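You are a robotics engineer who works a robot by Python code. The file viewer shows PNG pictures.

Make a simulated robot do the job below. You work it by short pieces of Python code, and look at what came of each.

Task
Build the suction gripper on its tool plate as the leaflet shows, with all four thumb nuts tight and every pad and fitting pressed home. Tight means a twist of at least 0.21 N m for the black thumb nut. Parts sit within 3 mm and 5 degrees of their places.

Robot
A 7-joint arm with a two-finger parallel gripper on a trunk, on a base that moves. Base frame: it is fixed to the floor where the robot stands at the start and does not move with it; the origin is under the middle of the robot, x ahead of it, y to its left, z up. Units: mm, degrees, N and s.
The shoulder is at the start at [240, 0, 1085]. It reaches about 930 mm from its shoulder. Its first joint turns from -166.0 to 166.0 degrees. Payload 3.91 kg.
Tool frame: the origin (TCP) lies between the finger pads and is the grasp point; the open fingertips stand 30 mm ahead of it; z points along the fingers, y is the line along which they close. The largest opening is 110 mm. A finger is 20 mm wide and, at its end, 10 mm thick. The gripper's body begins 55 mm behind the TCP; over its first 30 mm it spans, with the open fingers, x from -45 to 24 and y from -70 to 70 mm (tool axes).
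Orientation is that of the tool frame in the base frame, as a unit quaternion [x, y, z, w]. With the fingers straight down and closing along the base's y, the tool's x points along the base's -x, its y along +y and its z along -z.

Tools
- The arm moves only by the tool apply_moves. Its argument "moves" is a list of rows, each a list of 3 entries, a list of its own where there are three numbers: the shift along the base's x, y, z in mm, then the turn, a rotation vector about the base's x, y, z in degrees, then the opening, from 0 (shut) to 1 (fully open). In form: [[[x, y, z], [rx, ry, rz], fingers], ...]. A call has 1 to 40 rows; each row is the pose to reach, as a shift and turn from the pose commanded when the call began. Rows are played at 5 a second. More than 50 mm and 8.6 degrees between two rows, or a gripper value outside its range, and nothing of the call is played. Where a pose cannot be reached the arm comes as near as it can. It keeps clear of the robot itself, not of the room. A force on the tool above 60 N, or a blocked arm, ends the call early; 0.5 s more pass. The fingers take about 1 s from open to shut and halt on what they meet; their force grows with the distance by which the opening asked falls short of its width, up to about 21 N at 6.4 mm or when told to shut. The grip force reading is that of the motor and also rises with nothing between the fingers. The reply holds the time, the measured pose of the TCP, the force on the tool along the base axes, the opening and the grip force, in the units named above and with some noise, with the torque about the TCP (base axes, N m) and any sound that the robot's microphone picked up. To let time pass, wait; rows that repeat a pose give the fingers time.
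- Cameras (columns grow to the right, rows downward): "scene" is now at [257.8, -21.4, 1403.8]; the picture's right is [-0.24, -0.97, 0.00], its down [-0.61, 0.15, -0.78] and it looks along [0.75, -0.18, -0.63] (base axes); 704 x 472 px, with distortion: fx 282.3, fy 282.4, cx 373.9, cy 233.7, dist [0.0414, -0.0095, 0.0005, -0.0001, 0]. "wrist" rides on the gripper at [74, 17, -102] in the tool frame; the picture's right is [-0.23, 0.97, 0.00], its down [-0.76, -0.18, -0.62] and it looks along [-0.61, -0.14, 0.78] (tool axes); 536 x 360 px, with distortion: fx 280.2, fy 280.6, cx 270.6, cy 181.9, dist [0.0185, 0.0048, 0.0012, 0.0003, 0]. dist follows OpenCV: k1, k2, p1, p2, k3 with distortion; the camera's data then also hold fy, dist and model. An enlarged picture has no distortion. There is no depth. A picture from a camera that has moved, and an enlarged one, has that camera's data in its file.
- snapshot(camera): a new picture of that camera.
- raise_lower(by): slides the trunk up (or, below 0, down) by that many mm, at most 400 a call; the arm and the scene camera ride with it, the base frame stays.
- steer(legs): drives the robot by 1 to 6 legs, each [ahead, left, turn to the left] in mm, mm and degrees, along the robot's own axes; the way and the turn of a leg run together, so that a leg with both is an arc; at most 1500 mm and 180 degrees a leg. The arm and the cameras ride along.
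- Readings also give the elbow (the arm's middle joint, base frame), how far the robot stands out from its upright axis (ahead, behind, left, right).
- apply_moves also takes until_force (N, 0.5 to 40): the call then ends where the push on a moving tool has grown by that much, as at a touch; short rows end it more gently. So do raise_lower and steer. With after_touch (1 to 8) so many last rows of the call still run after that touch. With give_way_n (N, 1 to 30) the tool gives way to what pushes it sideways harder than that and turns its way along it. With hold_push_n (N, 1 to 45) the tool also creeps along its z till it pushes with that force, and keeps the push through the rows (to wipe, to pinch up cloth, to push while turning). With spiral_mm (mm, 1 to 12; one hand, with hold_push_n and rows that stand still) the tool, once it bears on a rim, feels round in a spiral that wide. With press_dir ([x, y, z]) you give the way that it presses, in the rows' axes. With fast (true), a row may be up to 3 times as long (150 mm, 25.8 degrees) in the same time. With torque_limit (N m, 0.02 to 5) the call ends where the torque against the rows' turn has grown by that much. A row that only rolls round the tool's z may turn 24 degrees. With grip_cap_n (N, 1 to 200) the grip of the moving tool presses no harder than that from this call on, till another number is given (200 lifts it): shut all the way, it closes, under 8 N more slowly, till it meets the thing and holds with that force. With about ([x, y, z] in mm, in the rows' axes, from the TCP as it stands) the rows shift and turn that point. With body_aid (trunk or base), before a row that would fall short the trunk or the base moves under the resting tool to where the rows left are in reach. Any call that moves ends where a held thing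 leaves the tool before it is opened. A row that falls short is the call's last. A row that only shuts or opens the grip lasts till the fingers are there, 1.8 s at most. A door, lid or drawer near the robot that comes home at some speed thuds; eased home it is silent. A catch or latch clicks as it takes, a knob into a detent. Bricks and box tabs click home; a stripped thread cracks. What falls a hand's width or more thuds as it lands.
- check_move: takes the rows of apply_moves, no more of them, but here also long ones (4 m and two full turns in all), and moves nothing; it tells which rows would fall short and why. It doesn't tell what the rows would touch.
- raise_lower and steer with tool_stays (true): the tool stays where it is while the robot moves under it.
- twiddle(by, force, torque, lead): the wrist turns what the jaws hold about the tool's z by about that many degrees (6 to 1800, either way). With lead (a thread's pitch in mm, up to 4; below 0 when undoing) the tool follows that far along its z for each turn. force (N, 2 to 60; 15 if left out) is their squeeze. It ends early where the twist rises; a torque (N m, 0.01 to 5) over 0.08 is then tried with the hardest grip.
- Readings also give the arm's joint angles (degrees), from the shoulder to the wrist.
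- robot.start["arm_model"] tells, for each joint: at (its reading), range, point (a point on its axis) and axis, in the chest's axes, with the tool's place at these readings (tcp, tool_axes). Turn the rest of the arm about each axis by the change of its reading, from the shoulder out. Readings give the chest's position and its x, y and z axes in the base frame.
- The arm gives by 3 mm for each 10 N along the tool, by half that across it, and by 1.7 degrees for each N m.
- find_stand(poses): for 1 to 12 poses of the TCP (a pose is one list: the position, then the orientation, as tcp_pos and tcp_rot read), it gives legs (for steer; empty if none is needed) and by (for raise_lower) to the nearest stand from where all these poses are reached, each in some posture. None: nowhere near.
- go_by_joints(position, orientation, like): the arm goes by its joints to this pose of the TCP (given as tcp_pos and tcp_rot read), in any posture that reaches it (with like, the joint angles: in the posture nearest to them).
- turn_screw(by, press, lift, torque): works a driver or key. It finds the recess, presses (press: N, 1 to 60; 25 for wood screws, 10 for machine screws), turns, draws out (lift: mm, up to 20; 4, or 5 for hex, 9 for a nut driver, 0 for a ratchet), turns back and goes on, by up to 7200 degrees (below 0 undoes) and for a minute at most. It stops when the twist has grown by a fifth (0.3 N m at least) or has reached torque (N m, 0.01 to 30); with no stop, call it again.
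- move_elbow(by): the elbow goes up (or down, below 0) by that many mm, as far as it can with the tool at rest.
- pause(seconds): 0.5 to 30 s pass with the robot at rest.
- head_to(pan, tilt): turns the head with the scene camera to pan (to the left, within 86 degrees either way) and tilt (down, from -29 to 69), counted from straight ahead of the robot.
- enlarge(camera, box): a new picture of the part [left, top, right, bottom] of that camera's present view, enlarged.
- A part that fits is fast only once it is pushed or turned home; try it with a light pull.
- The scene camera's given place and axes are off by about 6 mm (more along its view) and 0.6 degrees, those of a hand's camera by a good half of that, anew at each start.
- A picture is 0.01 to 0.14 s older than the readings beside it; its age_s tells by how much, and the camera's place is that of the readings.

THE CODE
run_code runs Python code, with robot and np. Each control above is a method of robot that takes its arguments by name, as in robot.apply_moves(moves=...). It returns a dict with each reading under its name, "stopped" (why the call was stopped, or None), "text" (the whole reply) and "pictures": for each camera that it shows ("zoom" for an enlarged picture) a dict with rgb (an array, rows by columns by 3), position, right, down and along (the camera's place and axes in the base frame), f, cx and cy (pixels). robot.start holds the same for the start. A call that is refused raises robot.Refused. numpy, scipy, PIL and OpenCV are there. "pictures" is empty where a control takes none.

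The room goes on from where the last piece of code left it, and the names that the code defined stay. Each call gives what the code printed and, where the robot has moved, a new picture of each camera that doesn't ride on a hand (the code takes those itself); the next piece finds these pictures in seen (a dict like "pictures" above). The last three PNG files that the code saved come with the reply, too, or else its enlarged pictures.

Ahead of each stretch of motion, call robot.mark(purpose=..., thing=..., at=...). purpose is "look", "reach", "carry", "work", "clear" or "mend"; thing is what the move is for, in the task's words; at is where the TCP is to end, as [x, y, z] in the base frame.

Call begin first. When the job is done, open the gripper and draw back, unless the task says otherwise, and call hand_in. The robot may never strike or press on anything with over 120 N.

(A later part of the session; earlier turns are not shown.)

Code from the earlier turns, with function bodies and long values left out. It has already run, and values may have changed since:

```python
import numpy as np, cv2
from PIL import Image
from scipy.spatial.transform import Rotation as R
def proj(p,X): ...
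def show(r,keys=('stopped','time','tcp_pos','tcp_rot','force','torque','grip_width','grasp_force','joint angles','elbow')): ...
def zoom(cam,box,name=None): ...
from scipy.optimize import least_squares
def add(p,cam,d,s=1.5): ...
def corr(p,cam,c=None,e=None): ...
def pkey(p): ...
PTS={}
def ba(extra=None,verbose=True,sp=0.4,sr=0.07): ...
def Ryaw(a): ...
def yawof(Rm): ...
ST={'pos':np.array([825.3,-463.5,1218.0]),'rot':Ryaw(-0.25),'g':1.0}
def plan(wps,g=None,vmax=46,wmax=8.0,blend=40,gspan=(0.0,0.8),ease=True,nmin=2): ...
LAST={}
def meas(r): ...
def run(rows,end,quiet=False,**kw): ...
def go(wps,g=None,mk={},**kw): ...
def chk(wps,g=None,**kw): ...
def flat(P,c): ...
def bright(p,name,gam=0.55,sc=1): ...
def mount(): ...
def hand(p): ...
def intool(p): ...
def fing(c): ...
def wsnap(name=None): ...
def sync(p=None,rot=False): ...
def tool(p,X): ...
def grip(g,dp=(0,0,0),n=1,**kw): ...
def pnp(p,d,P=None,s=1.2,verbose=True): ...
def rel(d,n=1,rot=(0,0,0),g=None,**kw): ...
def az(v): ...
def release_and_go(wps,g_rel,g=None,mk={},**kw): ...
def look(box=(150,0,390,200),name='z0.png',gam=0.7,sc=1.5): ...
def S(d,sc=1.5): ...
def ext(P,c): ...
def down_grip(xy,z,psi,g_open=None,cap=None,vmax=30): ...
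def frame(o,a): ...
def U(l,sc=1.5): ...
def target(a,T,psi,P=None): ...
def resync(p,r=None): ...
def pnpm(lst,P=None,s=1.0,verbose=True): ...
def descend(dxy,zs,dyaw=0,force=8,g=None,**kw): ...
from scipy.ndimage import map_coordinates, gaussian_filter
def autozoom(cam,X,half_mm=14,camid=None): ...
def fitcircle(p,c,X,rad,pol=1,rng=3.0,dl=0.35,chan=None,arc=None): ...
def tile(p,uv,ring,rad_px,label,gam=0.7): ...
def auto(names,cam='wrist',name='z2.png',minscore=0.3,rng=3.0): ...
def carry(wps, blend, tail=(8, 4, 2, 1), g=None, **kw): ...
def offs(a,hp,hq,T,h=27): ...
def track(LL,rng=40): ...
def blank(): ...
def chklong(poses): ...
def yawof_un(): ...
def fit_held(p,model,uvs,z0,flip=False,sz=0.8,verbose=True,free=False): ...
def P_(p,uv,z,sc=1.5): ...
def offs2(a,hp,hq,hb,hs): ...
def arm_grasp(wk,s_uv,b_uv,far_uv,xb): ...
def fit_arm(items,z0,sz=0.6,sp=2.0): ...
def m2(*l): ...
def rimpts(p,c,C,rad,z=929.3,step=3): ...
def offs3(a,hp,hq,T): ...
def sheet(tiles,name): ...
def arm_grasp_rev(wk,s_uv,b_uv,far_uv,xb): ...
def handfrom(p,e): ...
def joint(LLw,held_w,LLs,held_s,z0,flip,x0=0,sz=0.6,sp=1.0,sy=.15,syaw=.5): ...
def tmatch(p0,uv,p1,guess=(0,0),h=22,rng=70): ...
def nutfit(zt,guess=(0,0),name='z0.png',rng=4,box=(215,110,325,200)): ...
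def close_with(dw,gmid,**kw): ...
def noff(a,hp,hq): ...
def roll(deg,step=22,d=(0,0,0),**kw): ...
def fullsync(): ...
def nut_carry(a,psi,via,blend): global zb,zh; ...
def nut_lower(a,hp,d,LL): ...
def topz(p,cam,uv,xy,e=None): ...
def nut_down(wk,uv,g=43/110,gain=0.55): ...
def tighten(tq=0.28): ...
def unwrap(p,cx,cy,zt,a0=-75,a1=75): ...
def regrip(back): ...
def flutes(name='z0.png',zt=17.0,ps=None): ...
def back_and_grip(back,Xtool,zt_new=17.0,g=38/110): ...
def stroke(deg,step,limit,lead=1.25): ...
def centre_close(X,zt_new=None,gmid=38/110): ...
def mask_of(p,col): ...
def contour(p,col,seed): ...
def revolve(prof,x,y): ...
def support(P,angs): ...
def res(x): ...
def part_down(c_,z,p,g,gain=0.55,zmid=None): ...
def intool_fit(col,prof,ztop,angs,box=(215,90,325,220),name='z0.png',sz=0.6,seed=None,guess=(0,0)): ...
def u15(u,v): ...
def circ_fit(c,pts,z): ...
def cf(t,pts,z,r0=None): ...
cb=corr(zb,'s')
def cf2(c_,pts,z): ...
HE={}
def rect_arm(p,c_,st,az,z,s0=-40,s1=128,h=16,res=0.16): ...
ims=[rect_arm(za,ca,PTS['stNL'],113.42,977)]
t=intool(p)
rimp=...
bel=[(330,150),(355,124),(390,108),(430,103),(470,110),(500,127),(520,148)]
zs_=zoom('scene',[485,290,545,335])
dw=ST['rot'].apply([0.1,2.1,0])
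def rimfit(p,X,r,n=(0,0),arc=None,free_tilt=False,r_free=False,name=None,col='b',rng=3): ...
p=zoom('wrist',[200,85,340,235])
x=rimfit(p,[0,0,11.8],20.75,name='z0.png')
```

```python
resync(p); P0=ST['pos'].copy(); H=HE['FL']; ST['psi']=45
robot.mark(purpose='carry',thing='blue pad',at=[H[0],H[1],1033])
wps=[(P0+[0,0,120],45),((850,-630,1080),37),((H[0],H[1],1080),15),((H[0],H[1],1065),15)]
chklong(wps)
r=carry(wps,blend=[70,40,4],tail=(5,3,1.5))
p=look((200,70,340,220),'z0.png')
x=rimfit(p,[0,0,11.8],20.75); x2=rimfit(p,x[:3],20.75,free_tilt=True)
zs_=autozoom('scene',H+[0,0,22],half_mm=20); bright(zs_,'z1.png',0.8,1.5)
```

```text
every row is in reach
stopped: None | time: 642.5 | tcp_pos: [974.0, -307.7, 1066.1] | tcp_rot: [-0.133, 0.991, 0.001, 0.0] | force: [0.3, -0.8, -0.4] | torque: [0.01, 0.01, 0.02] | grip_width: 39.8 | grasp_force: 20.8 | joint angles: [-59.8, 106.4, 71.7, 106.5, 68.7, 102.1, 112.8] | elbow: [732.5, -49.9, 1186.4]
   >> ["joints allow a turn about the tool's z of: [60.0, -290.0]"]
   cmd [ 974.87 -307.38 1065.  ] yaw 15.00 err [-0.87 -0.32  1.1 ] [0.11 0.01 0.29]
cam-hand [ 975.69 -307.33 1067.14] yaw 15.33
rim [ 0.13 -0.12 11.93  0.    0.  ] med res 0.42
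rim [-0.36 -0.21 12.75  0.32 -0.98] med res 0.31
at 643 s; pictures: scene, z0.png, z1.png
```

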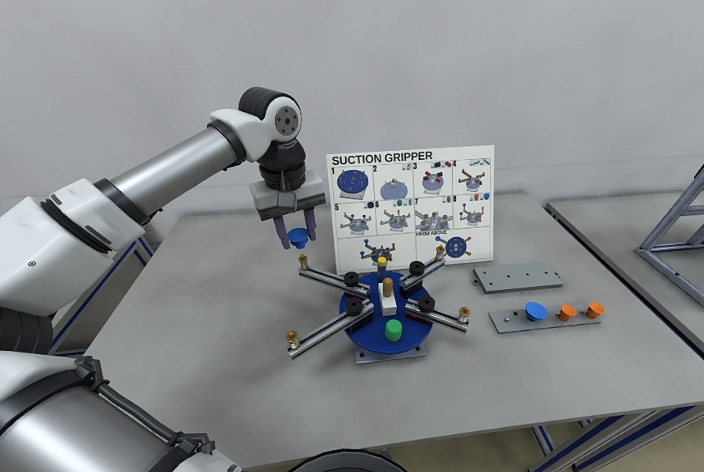

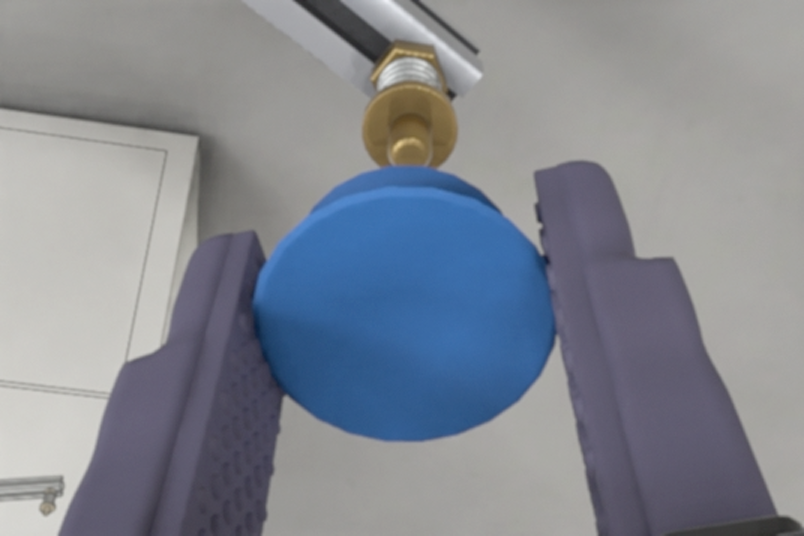

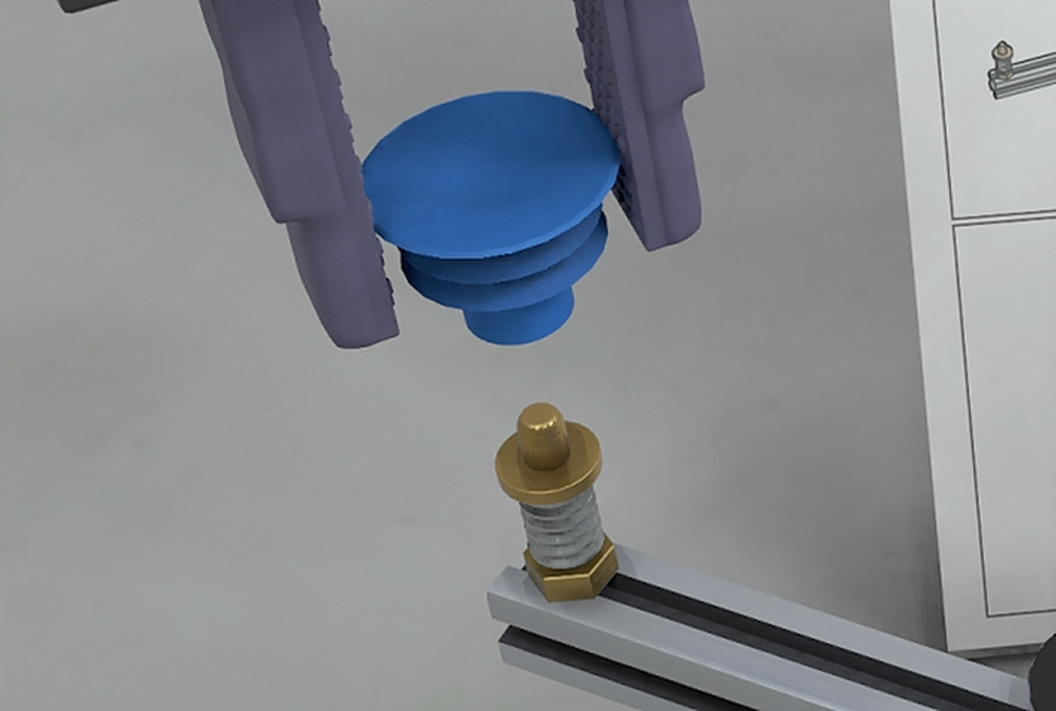

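```python
t=intool(p); cs=corr(zs_,'s')
hz=(hand(p)[0][2]+LAST['r']['tcp_pos'][2])/2; print('hand z',hz)
print('bel',*cf(t,[(311,213),(335,189),(370,171),(405,166),(445,172),(478,190),(501,213)],27.5))
# scene
for z in (hz-12.3,hz-11.3): print('S rim',z,*cf(cs,[(362,180),(385,135),(440,101),(505,91),(570,101),(610,133),(617,172),(590,212),(535,245),(470,257),(410,245),(376,222)],z))
for z in (hz-42.3,hz-41.3): print('S base',z,*cf(cs,[(464,315),(472,334),(492,343),(517,345),(545,338),(566,323),(574,303)],z))
print('S flange',*cf(cs,[(496,462),(505,440),(575,423),(595,433),(601,452),(590,473),(565,488),(530,491),(505,481)],991.2))
pf=look((245,85,305,130),'z0.png')
```

```text
hand z 1066.6206853864385
bel [-0.17 -0.09 16.28] 0.07457381077722758
S rim 1054.3206853864385 [ 975.71 -307.93   20.67] 0.9233929458429984
S rim 1055.3206853864385 [ 974.43 -308.05   20.61] 0.920698469970052
S base 1024.3206853864385 [ 975.82 -307.76    9.02] 0.14992714295658693
S base 1025.3206853864385 [ 974.64 -307.87    8.99] 0.14952486843228385
S flange [ 974.9  -307.26    8.9 ] 0.26222553337977494
cam-hand [ 975.69 -307.33 1067.14] yaw 15.33
at 643 s; pictures: z0.png
```

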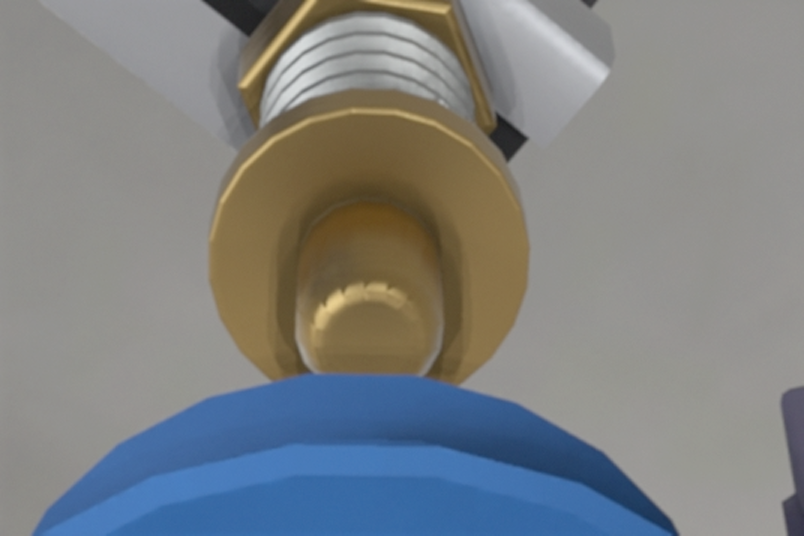

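```python
tf=intool(pf)
fl=[(209,255),(222,195),(248,152),(275,120),(320,112),(360,108),(400,112),(460,138),(505,183),(529,255),(522,305),(495,352),(465,382),(270,378),(240,348),(218,305)]
fl=[q for q in fl if q not in [(248,152),(275,120)]]
for z in (74.4,75.4,76.4): print('flange',z,*cf(tf,fl,z))
hq=hand(p)[1]; print('tilt',(hq*Ryaw(yawof(hq)).inv()).as_rotvec(degrees=True))
# pins and nuts for the hand's height
LL=auto(['pFL','pNL','pFR'],minscore=.4); w=wsnap(); bright(w,'w.png',0.7,1.5)
```

```text
flange 74.4 [0.06 0.5  8.86] 0.17182468028962106
flange 75.4 [-0.37  0.4   8.91] 0.17280340998736854
flange 76.4 [-0.8   0.3   8.96] 0.1737821403409523
tilt [ 0.28 -0.17 -0.  ]
at 643 s; pictures: w.png
```

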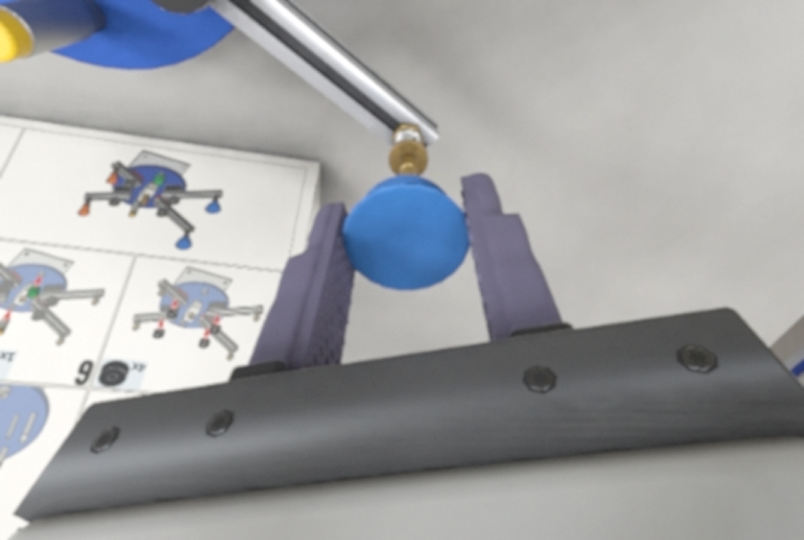

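```python
robot.mark(purpose='work',thing='blue pad',at=[H[0],H[1],1033])
r=descend((0.3,0.45),[1060,1055,1050,1046.5,1044,1042,1040,1038,1036,1034,1032,1030,1028,1026,1024],force=10)
p=look((200,70,340,220),'z0.png')
x=rimfit(p,[0,0,11.8],20.75); x2=rimfit(p,x[:3],20.75,free_tilt=True)
zs_=autozoom('scene',H+[0,0,12],half_mm=20); bright(zs_,'z1.png',0.8,1.5)
```

```text
stopped: stopped in row 15: the force on the tool changed by as much as was asked; the commanded pose now lies on the row's line, as far along as the tool got | time: 645.9 | tcp_pos: [974.2, -305.8, 1034.1] | tcp_rot: [-0.133, 0.991, 0.003, 0.0] | force: [0.7, -0.1, 1.7] | torque: [0.11, 0.05, 0.04] | grip_width: 39.8 | grasp_force: 21.4 | joint angles: [-60.3, 104.0, 74.5, 109.1, 71.6, 99.8, 112.1] | elbow: [731.5, -46.3, 1168.6]
   >> ["joints allow a turn about the tool's z of: [60.0, -290.0]", 'heard: snap', "stopped in row 15: the force on the tool changed by as much as was asked; the commanded pose now lies on the row's line, as far along as the tool got"]
   cmd [ 975.17 -306.93 1024.  ] yaw 15.00 err [-0.97  1.13 10.1 ] [0.34 0.04 0.29]
cam-hand [ 974.64 -305.97 1034.02] yaw 15.56
rim [-0.1  -0.17 12.35  0.    0.  ] med res 0.47
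rim [-0.34 -0.19 12.74  0.38 -0.53] med res 0.34
at 646 s; pictures: scene, z0.png, z1.png
```

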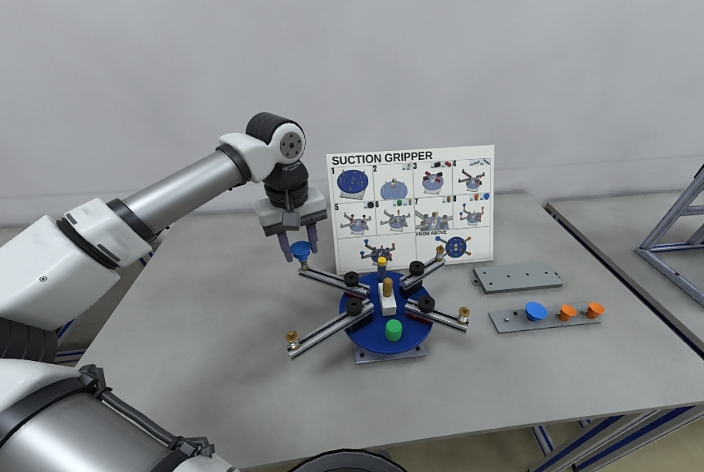

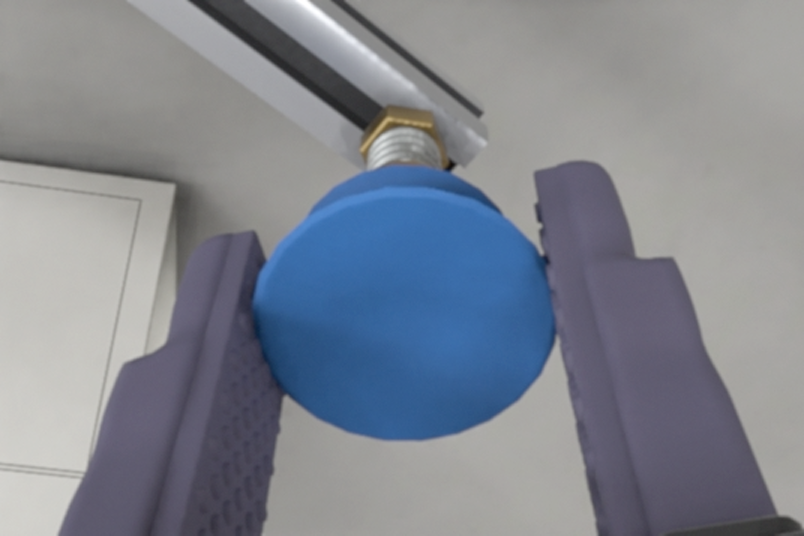

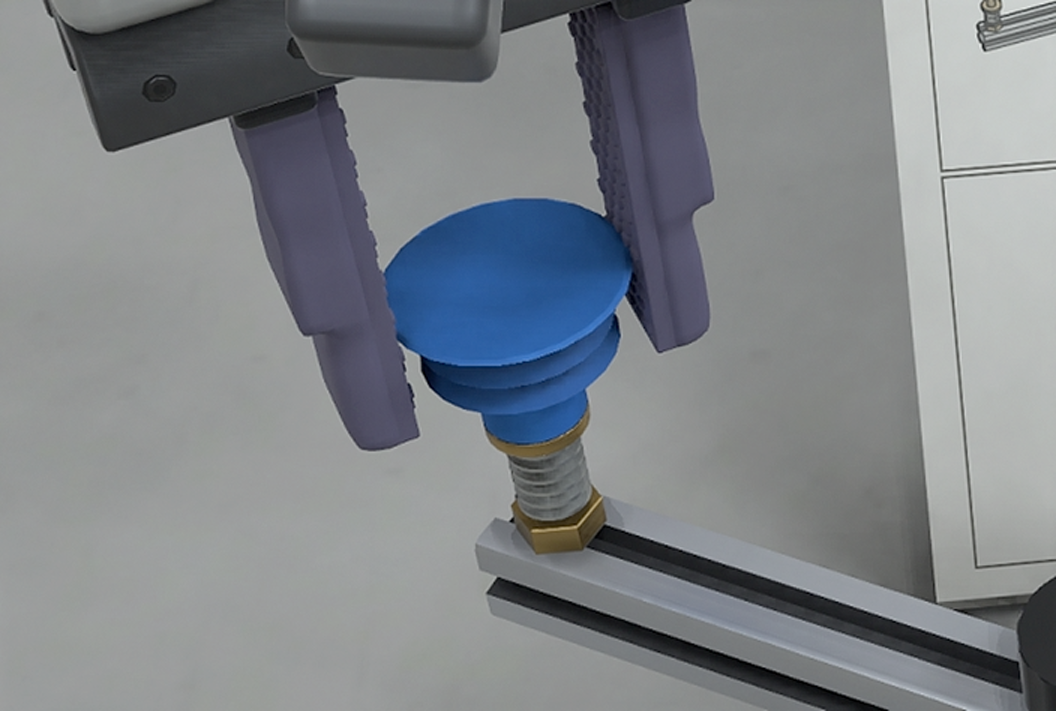

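```python
robot.mark(purpose='clear',thing='blue pad',at=[H[0],H[1],1066])
r=grip(54/110)
resync(wsnap()); P0=ST['pos'].copy()
B=np.array([813.6,-772.0,884.])
robot.mark(purpose='reach',thing='blue pad',at=[B[0],B[1],897])
wps=[((P0[0],P0[1],1074),15),((850,-665,1058),21),((B[0],B[1],1000),23.4),((B[0],B[1],897),23.4)]
r=carry(wps,blend=[16,50,45],tail=(8,4,2,1))
p=zoom('wrist',[200,85,340,235])
x=rimfit(p,[0,0,12.5],20.75,name='z0.png',rng=4); x2=rimfit(p,x[:3],20.75,free_tilt=True); print(hand(p)[0])
```

```text
stopped: None | time: 646.7 | tcp_pos: [976.0, -305.2, 1032.9] | tcp_rot: [-0.134, 0.991, -0.001, -0.001] | force: [1.3, -0.3, 0.8] | torque: [-0.01, -0.01, 0.01] | grip_width: 54.0 | grasp_force: 0.0 | joint angles: [-60.4, 103.7, 74.5, 109.1, 71.5, 99.7, 112.2] | elbow: [732.5, -47.4, 1166.6]
   >> ['mean force: [0.29, -0.13, 1.04]', "joints allow a turn about the tool's z of: [60.0, -290.0]"]
   cmd [ 975.17 -306.93 1034.1 ] yaw 15.00 err [ 0.83  1.73 -1.2 ] [-0.13  0.1   0.4 ]
stopped: None | time: 651.0 | tcp_pos: [815.3, -773.0, 897.9] | tcp_rot: [-0.206, 0.979, -0.001, 0.0] | force: [-0.6, 0.8, 0.4] | torque: [0.0, 0.01, -0.03] | grip_width: 54.0 | grasp_force: 0.1 | joint angles: [8.3, 102.5, 96.5, 98.1, 78.5, 81.9, 51.1] | elbow: [873.0, -416.7, 1145.5]
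   >> ["joints allow a turn about the tool's z of: [120.0, -230.0]"]
   cmd [ 813.6 -772.   897. ] yaw 23.40 err [ 1.7 -1.   0.9] [-0.11 -0.02  0.37]
rim [ 0.61  0.87 12.81  0.    0.  ] med res 0.28
rim [ 0.72  0.87 12.62 -0.38  0.21] med res 0.26
[ 814.48 -773.31  898.19]
at 651 s; pictures: scene, z0.png
```

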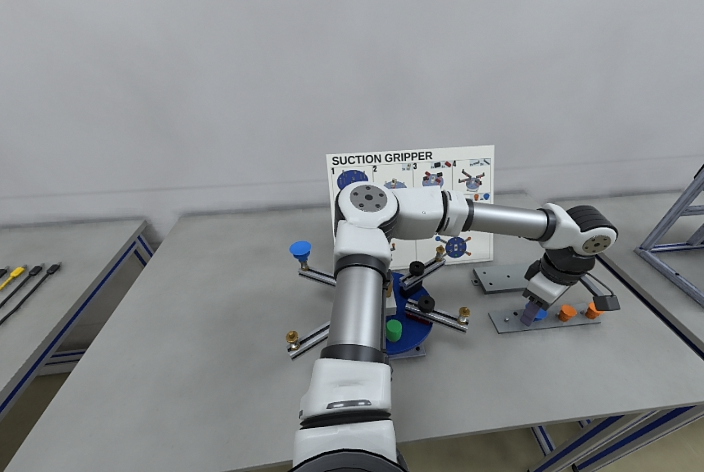

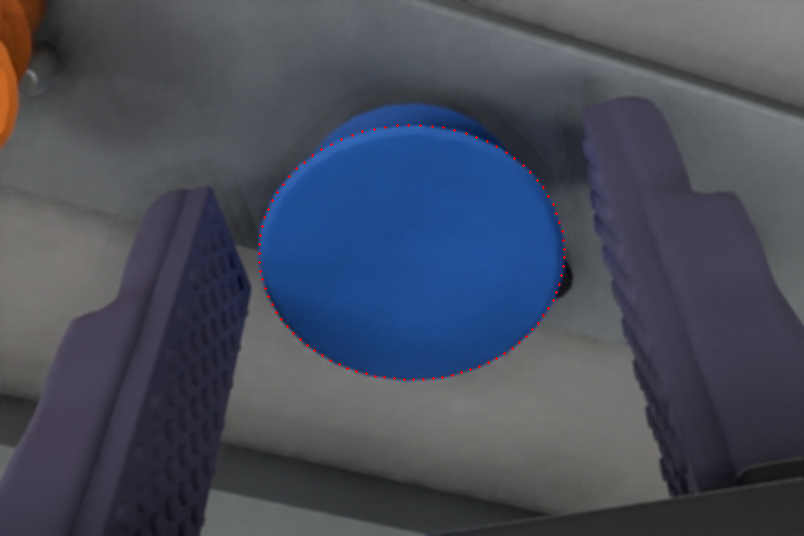

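```python
resync(p)
r=close_with(ST['rot'].apply([0.35,0.6,0]),47/110)
p=zoom('wrist',[200,85,340,235])
x=rimfit(p,[0,0,12.8],20.75,name='z2.png'); x2=rimfit(p,x[:3],20.75,free_tilt=True)
assert 38<r['grip_width']<42 and abs(x2[3])<2 and abs(x2[4])<2.5
resync(p); P0=ST['pos'].copy(); H=HE['NL']; ST['psi']=23.4
wps=[(P0+[0,0,130],23.4),((808,-660,1094),23.4),((H[0],H[1],1094),23.4),((H[0],H[1],1079),23.4)]
rr=chklong(wps)
if 'every row' in rr['text']:
    robot.mark(purpose='carry',thing='blue pad',at=[H[0],H[1],1047])
    r=carry(wps,blend=[70,40,4],tail=(5,3,1.5))
    p=zoom('wrist',(200,70,340,220))
    x=rimfit(p,[0,0,12.8],20.75,name='z2.png'); x2=rimfit(p,x[:3],20.75,free_tilt=True)
    pf=look((245,85,305,130),'z0.png')
    zs_=autozoom('scene',H+[0,0,22],half_mm=20); bright(zs_,'z1.png',0.8,1.5)
```

```text
stopped: None | time: 652.8 | tcp_pos: [813.1, -772.4, 897.3] | tcp_rot: [-0.206, 0.979, -0.001, 0.0] | force: [-0.6, 0.2, 0.0] | torque: [-0.04, -0.02, 0.01] | grip_width: 40.5 | grasp_force: 21.2 | joint angles: [8.3, 102.5, 96.5, 98.3, 78.5, 81.9, 50.9] | elbow: [873.0, -416.7, 1145.5]
   >> ["joints allow a turn about the tool's z of: [120.0, -230.0]"]
   cmd [ 814.33 -772.74  898.05] yaw 23.40 err [-1.23  0.34 -0.75] [-0.11 -0.02  0.37]
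rim [ 0.08 -0.01 12.44  0.    0.  ] med res 0.29
rim [ 0.12 -0.   12.38 -0.17  0.02] med res 0.31
every row is in reach
stopped: None | time: 656.8 | tcp_pos: [794.8, -284.6, 1079.0] | tcp_rot: [-0.206, 0.979, -0.001, 0.0] | force: [0.6, 0.0, 0.6] | torque: [-0.04, 0.0, 0.0] | grip_width: 40.5 | grasp_force: 21.4 | joint angles: [-84.2, 106.4, 54.8, 134.8, 53.0, 101.0, 96.4] | elbow: [597.4, 5.6, 1194.5]
   >> ["joints allow a turn about the tool's z of: [80.0, -20.0]"]
   cmd [ 794.93 -284.96 1079.  ] yaw 23.40 err [-0.13  0.36  0.  ] [-0.11 -0.02  0.37]
rim [-0.2  -0.14 12.93  0.    0.  ] med res 0.36
rim [-0.49 -0.21 13.42 -0.32 -0.61] med res 0.35
cam-hand [ 795.89 -284.56 1079.15] yaw 23.86
at 657 s; pictures: scene, z2.png, z0.png, z1.png
```

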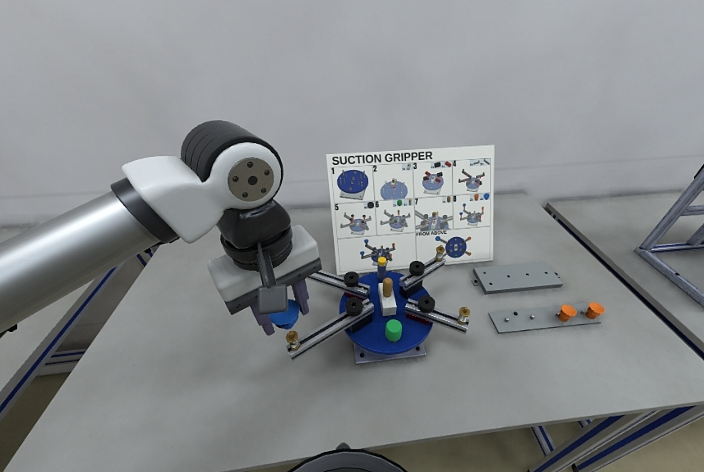

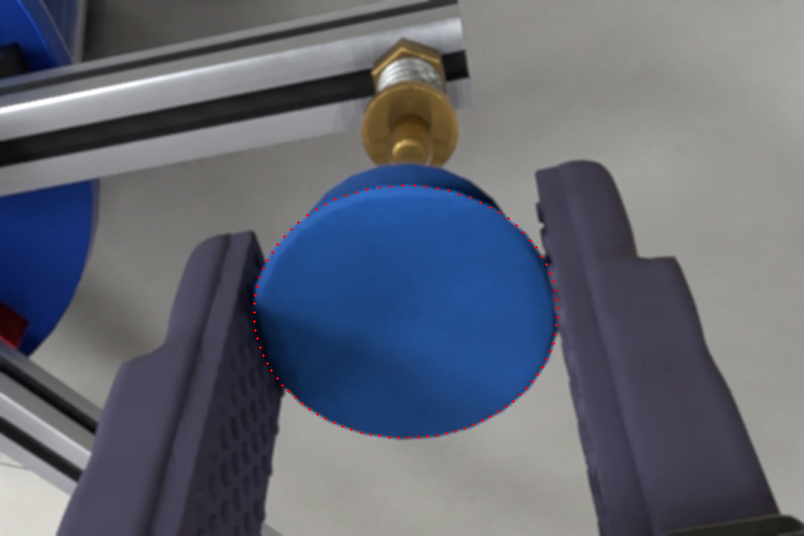

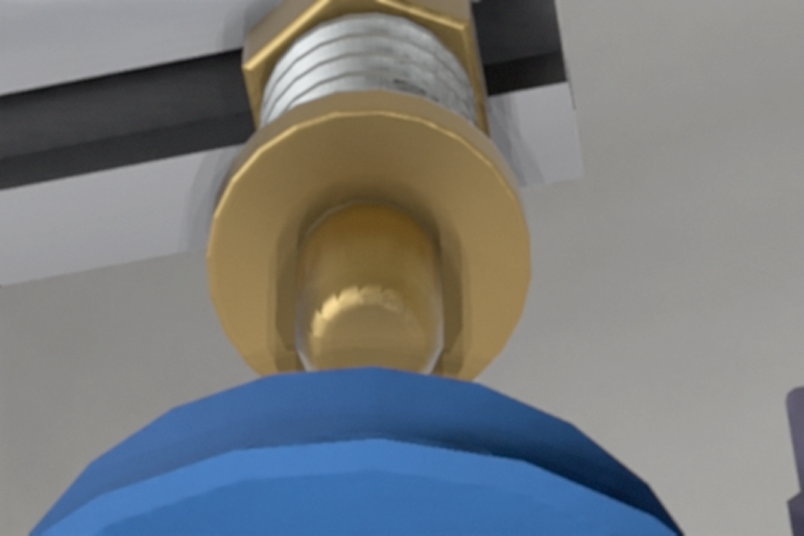

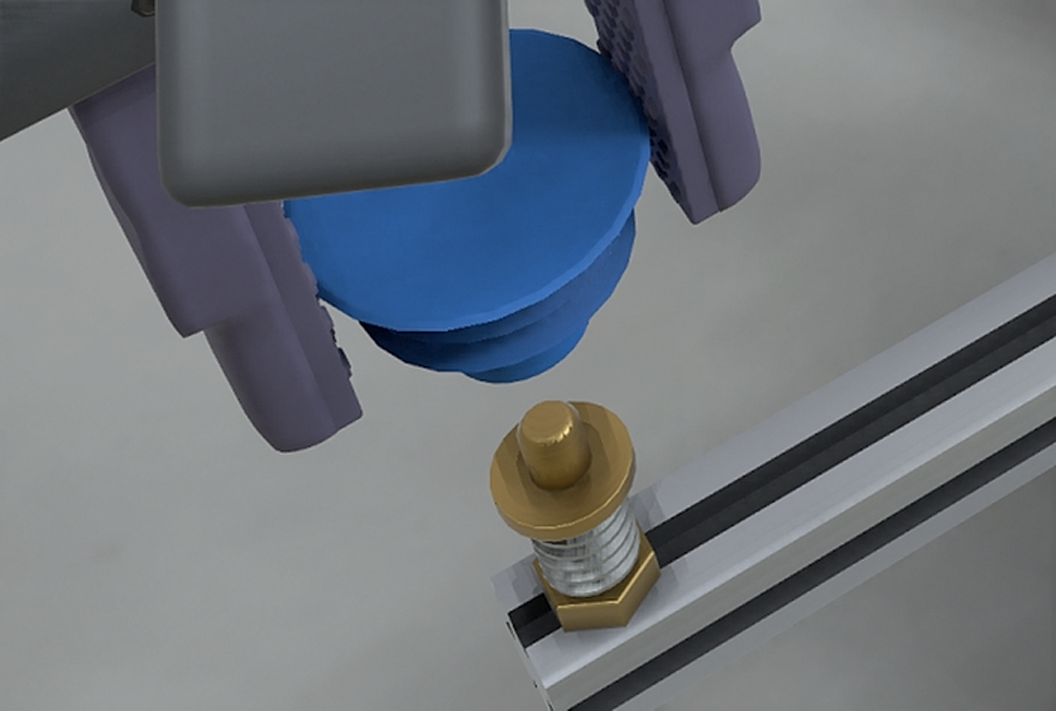

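```python
tf=intool(pf); cs=corr(zs_,'s')
fl=[(207,258),(218,203),(250,158),(295,127),(340,114),(385,113),(440,128),(490,165),(520,210),(531,262),(522,312),(497,358),(472,380),(262,374),(232,343),(213,300)]
for z in (73.3,74.3,75.3): print('flange',z,*cf(tf,fl,z))
for z in (1035.6,1036.6): print('S base',z,*cf(cs,[(466,374),(485,381),(510,382),(545,372),(572,351),(587,325)],z))
print('S flange',*cf(cs,[(490,475),(503,441),(585,403),(620,417),(633,450),(621,485),(590,513),(550,526),(515,521),(496,500)],1004.8))
print('bel',*cf(intool(p),[(312,208),(335,187),(370,169),(405,164),(445,170),(478,188),(501,211)],28.3))
hq=hand(p)[1]; print('tilt',(hq*Ryaw(yawof(hq)).inv()).as_rotvec(degrees=True))
w=wsnap(); bright(w,'w.png',0.7,1.5)
pw=look((40,70,310,250),'z0.png')
for n in ['pNL','pFL','pFR','pNR']: print(n,(proj(corr(pw,'w'),PTS[n])[0]+.5)*1.5-.5)
```

```text
flange 73.3 [0.31 0.57 8.88] 0.15802868488461108
flange 74.3 [-0.12  0.46  8.93] 0.15893450889363692
flange 75.3 [-0.55  0.36  8.98] 0.15984033094002292
S base 1035.6 [ 795.82 -285.19    8.72] 0.07074922202559186
S base 1036.6 [ 795.11 -285.37    8.69] 0.0705534685300293
S flange [ 794.93 -284.86    8.84] 0.20464919806756043
bel [-0.47 -0.21 16.51] 0.11060812840698375
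tilt [-0.09 -0.05  0.  ]
cam-hand [ 795.89 -284.56 1079.15] yaw 23.86
pNL [205.98 150.21]
pFL [233.65 272.7 ]
pFR [-117.39  221.84]
pNR [-131.53   32.46]
at 657 s; pictures: w.png, z0.png
```

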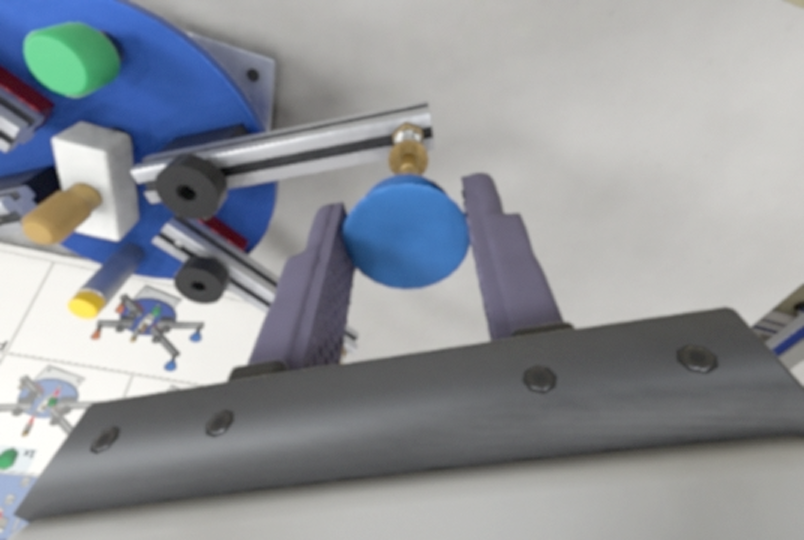

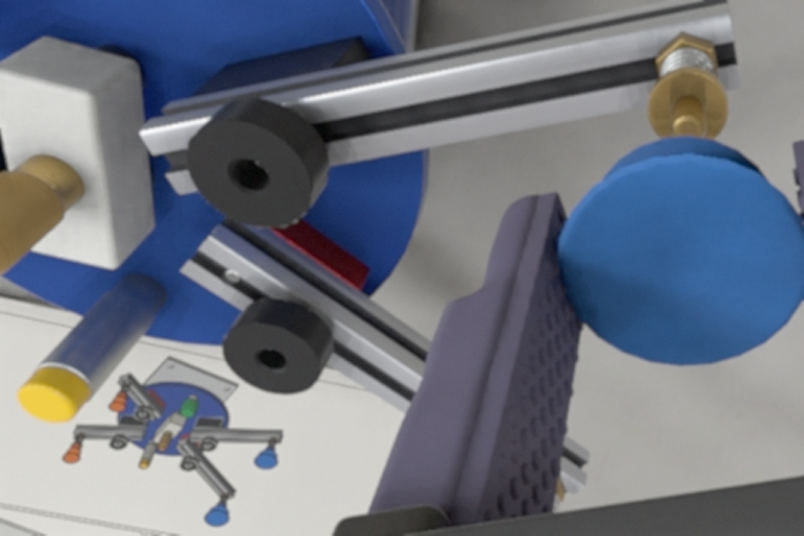

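```python
robot.mark(purpose='work',thing='blue pad',at=[H[0],H[1],1047.5])
r=descend((-0.4,0.35),[1074,1069,1064,1060.5,1058,1056,1054,1052,1050,1048,1046,1044,1042,1040,1038,1036.5],force=10)
p=look((200,70,340,220),'z0.png')
x=rimfit(p,[0,0,12.8],20.75); x2=rimfit(p,x[:3],20.75,free_tilt=True)
zs_=autozoom('scene',H+[0,0,2],half_mm=20); bright(zs_,'z1.png',0.8,1.5)
za2=zoom('scene',[282,296,378,360]); im2=rect_arm(za2,corr(za2,'s'),PTS['stNL'],113.42,977)
for y in (53,100,147): im2[y,::6]=(255,0,0)
Image.fromarray(np.vstack([ims[0],im2])).save('z2.png')
```

```text
stopped: stopped in row 13: the force on the tool changed by as much as was asked; the commanded pose now lies on the row's line, as far along as the tool got | time: 660.0 | tcp_pos: [795.5, -283.4, 1048.4] | tcp_rot: [-0.205, 0.979, -0.001, 0.0] | force: [-1.8, 1.8, 1.3] | torque: [-0.05, -0.02, -0.08] | grip_width: 40.5 | grasp_force: 21.2 | joint angles: [-84.6, 104.4, 58.8, 138.2, 56.8, 98.5, 96.0] | elbow: [595.0, 8.5, 1179.6]
   >> ["joints allow a turn about the tool's z of: [80.0, -30.0]", 'heard: snap', "stopped in row 13: the force on the tool changed by as much as was asked; the commanded pose now lies on the row's line, as far along as the tool got"]
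   cmd [ 794.53 -284.61 1036.5 ] yaw 23.40 err [ 0.97  1.21 11.9 ] [-0.11 -0.02  0.25]
cam-hand [ 795.25 -284.09 1047.17] yaw 23.76
rim [-0.14 -0.12 12.85  0.    0.  ] med res 0.28
rim [-0.52 -0.21 13.49 -0.34 -0.73] med res 0.3
at 660 s; pictures: scene, z0.png, z1.png, z2.png
```

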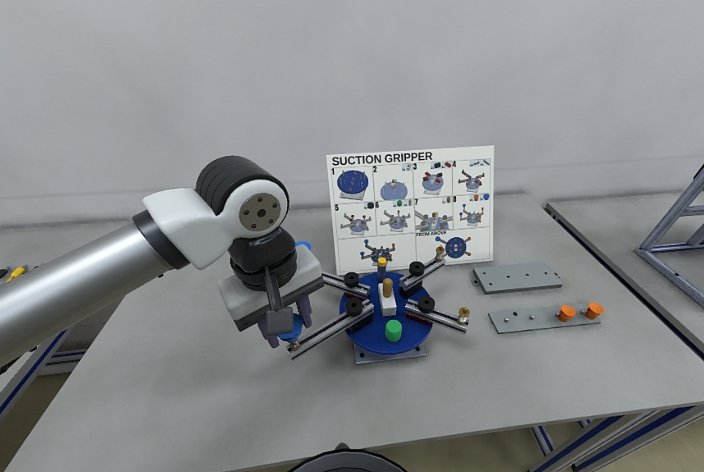

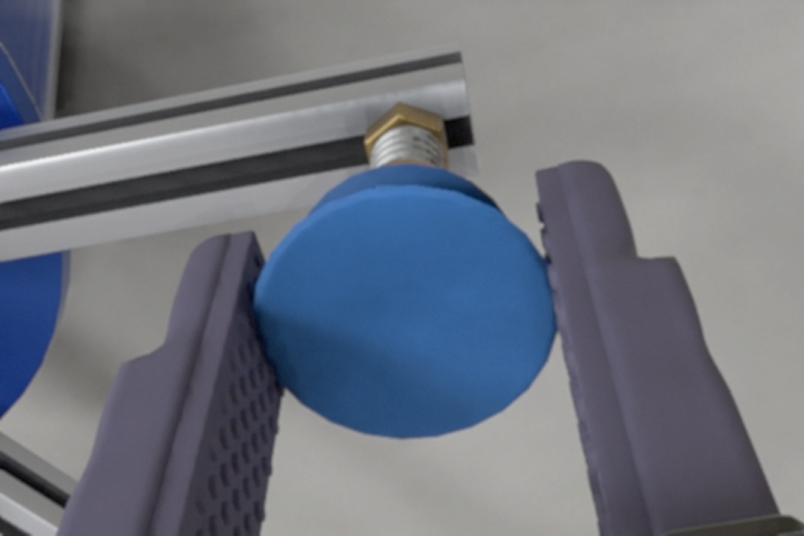

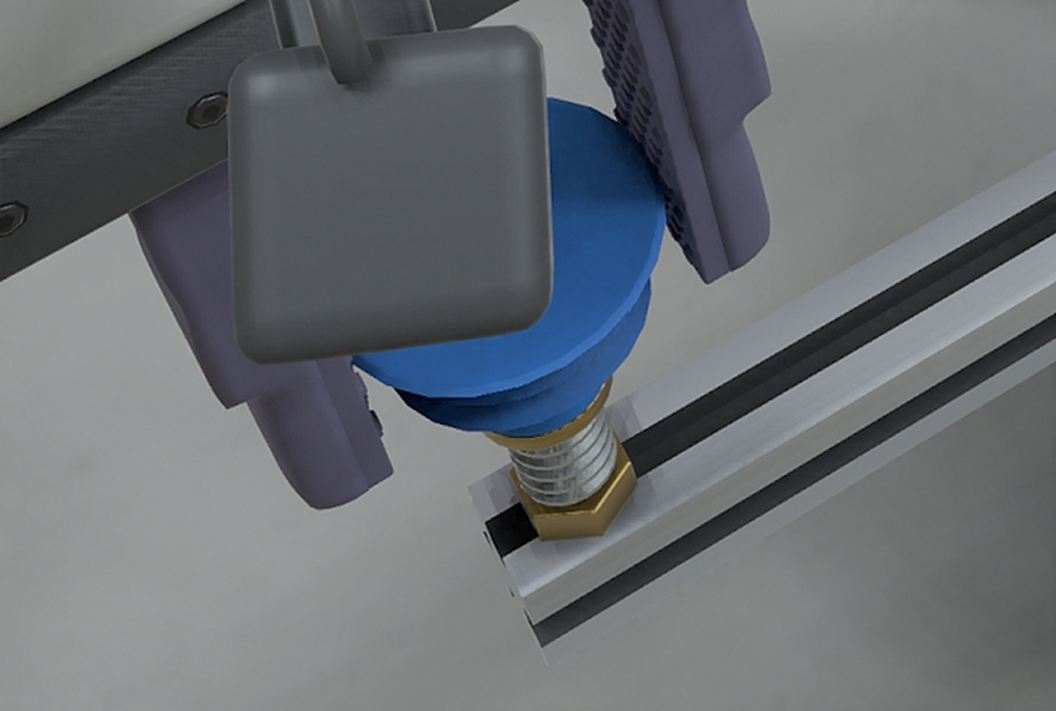

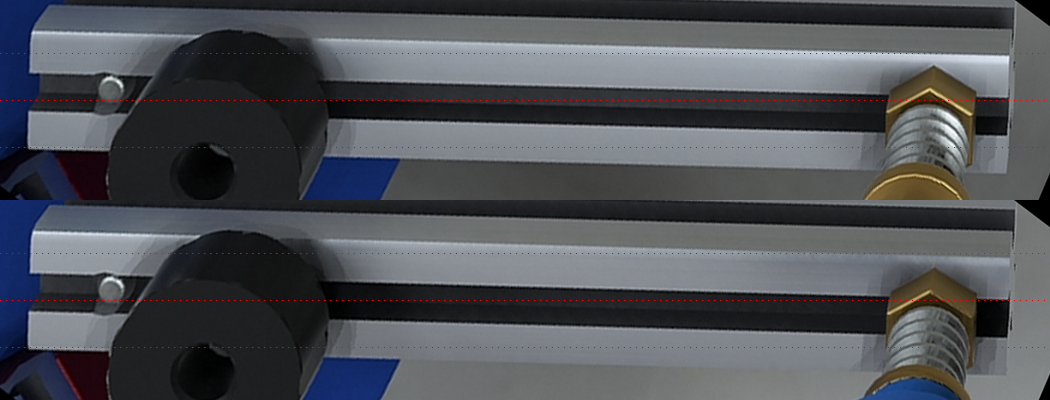

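```python
u=np.array([np.cos(np.radians(203.4)),np.sin(np.radians(203.4)),0])
robot.mark(purpose='mend',thing='long arm',at=(ST['pos']+2.7*u).tolist())
r=rel(u*3.0,n=6,until_force=7)
print(r['text'])
def armNL(name='z2.png',prev=[]):
    q=zoom('scene',[282,296,378,360]); im=rect_arm(q,corr(q,'s'),PTS['stNL'],113.42,977)
    g=im.astype(float).mean(2); out=[]
    for x0 in (50,400,600,830):
        col=gaussian_filter(g[:,x0-12:x0+12].mean(1),1.0); d=np.gradient(col)
        a=55+np.argmin(d[55:110]); b=a+25+np.argmax(d[a+25:a+50])
        sub=lambda i:i+0.5*(d[i-1]-d[i+1])/(d[i-1]-2*d[i]+d[i+1])
        out.append((sub(a)+sub(b))/2)
    out=np.array(out); xs=np.array([50,400,600,830]); k=np.polyfit(xs,out,1)
    print('slot centre px',out.round(1),'angle',np.degrees(np.arctan(-k[0])).round(2),'holder-stud mm',(-k[0]*109).round(2),'stud px',np.polyval(k,250).round(1))
    for y in (53,100,147): im[y,::6]=(255,0,0)
    return im
im3=armNL(); Image.fromarray(np.vstack([ims[0],im2,im3])).save('z2.png')
zs_=autozoom('scene',H+[0,0,2],half_mm=20); bright(zs_,'z1.png',0.8,1.5)
p=look((200,70,340,220),'z0.png'); x2=rimfit(p,[0,0,12.8],20.75,free_tilt=True)
```

```text
stopped: stopped in row 5: the force on the tool changed by as much as was asked; the commanded pose now lies on the row's line, as far along as the tool got | time: 661.6 | tcp_pos: [793.3, -284.2, 1049.2] | tcp_rot: [-0.207, 0.978, 0.0, 0.0] | force: [-0.3, 1.4, 0.1] | torque: [-0.01, -0.01, 0.07] | grip_width: 40.5 | grasp_force: 20.7 | joint angles: [-84.7, 104.4, 58.6, 138.3, 56.8, 98.5, 95.7] | elbow: [595.0, 8.5, 1179.6]
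   >> ["joints allow a turn about the tool's z of: [80.0, -30.0]", "stopped in row 5: the force on the tool changed by as much as was asked; the commanded pose now lies on the row's line, as far along as the tool got"]
   cmd [ 791.77 -285.81 1048.4 ] yaw 23.40 err [1.53 1.61 0.8 ] [0.  0.  0.5]
time: 661.6
tcp_pos: [793.3, -284.2, 1049.2]
tcp_rot: [-0.207, 0.978, 0.0, 0.0]
force: [-0.3, 1.4, 0.1]
torque: [-0.01, -0.01, 0.07]
grip_width: 40.5
grasp_force: 20.7
joint angles: [-84.7, 104.4, 58.6, 138.3, 56.8, 98.5, 95.7]
elbow: [595.0, 8.5, 1179.6]
joints allow a turn about the tool's z of: [80.0, -30.0]
trunk travel left (down, up): [-588.0, 94.0]
robot x, y, heading: [287.7, -332.4, -0.5]
stands out: [552.0, 340.0, 410.0, 340.0]
chest position: [430.5, -331.5, 1073.6]
chest axes: [[1.0, -0.0031, 0.0], [0.0031, 1.0, -0.0001], [0.0, 0.0001, 1.0]]
head pan, tilt: [-13.7, 39.1]
stopped in row 5: the force on the tool changed by as much as was asked; the commanded pose now lies on the row's line, as far along as the tool got
slot centre px [ 92.7 100.4 104.8 109.8] angle -1.26 holder-stud mm -2.39 stud px 97.1
cam-hand [ 793.07 -285.26 1047.41] yaw 24.01
rim [-0.49 -0.21 13.44 -0.24 -0.61] med res 0.34
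at 662 s; pictures: scene, z2.png, z1.png, z0.png
```

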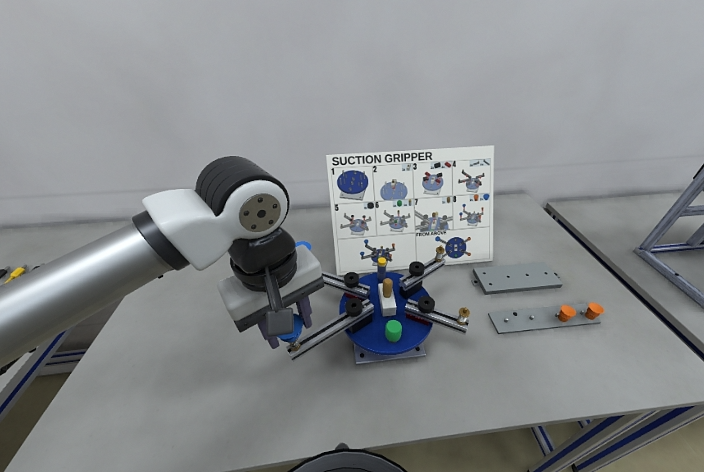

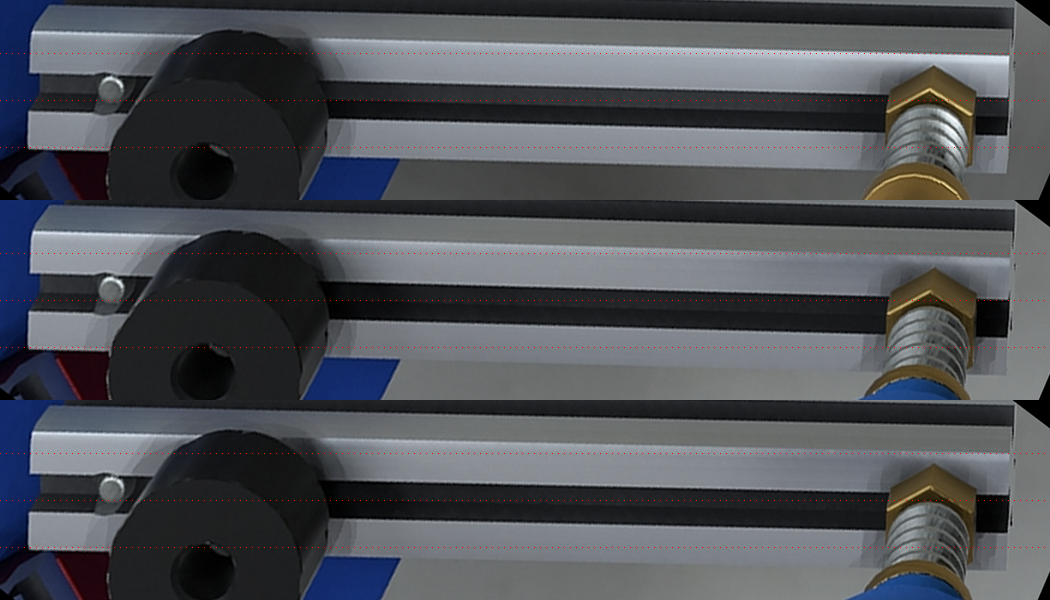

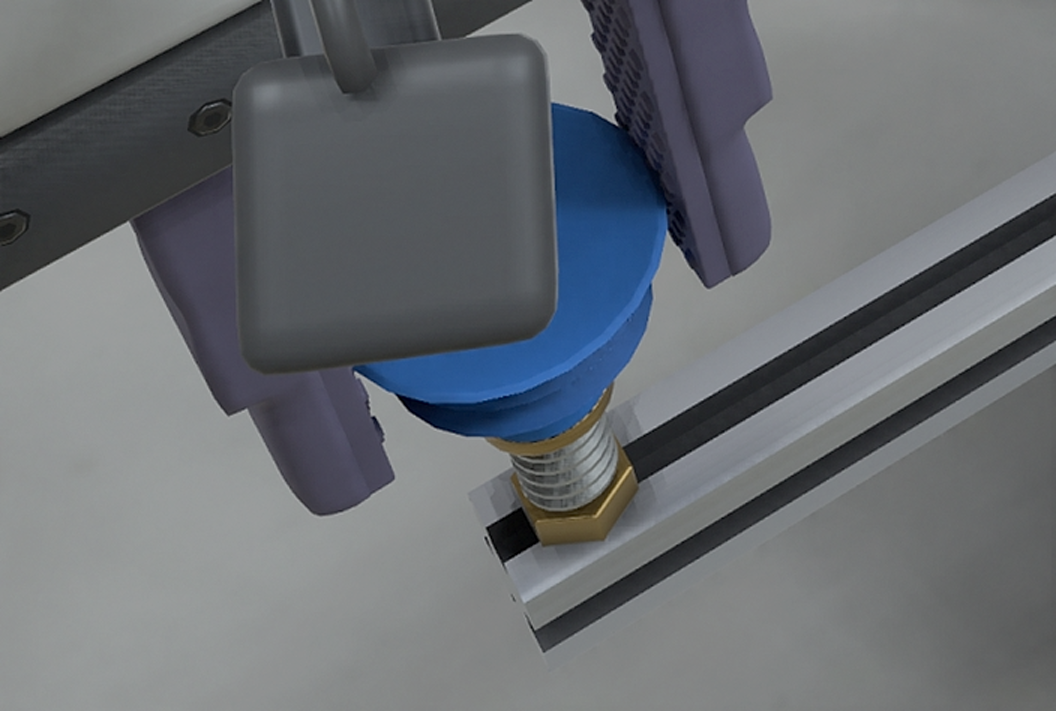

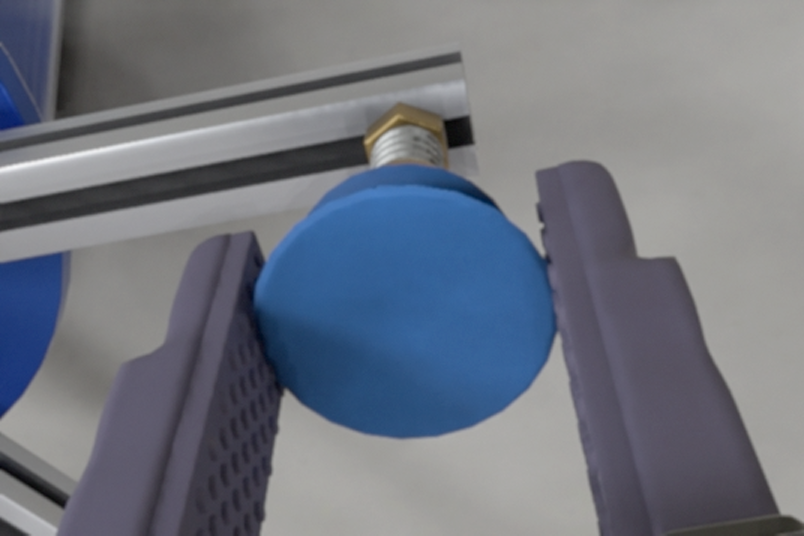

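```python
resync(p); print(ST['pos'])
robot.mark(purpose='mend',thing='long arm',at=(ST['pos']+1.3*u).tolist())
ds=[0.7,1.4,2.0,2.5,3.0,3.0,1.5]
rows=[[(u*d).round(3).tolist(),[0,0,0],0.0] for d in ds]
r=run(rows,(ST['pos']+u*ds[-1],ST['rot'],0.0),until_force=11)
im4=armNL(); Image.fromarray(np.vstack([ims[0],im3,im4])).save('z2.png')
zs_=autozoom('scene',H+[0,0,2],half_mm=20); bright(zs_,'z1.png',0.8,1.5)
p=look((200,70,340,220),'z0.png'); x2=rimfit(p,[0,0,12.8],20.75,free_tilt=True)
```

```text
[ 793.19 -284.73 1048.31]
stopped: None | time: 663.3 | tcp_pos: [794.0, -283.6, 1049.2] | tcp_rot: [-0.207, 0.978, 0.0, 0.0] | force: [-2.8, 4.4, 0.4] | torque: [0.0, -0.04, 0.04] | grip_width: 40.5 | grasp_force: 20.8 | joint angles: [-84.6, 104.4, 58.6, 138.4, 56.7, 98.5, 95.5] | elbow: [594.1, 9.8, 1177.2]
   >> ["joints allow a turn about the tool's z of: [80.0, -30.0]"]
   cmd [ 791.81 -285.33 1048.31] yaw 23.40 err [2.19 1.73 0.89] [0.  0.  0.5]
slot centre px [ 92.7  98.  101.  104.5] angle -0.87 holder-stud mm -1.65 stud px 95.7
cam-hand [ 794.   -284.89 1047.39] yaw 23.92
rim [-0.45 -0.2  13.38 -0.25 -0.6 ] med res 0.37
at 663 s; pictures: scene, z2.png, z1.png, z0.png
```

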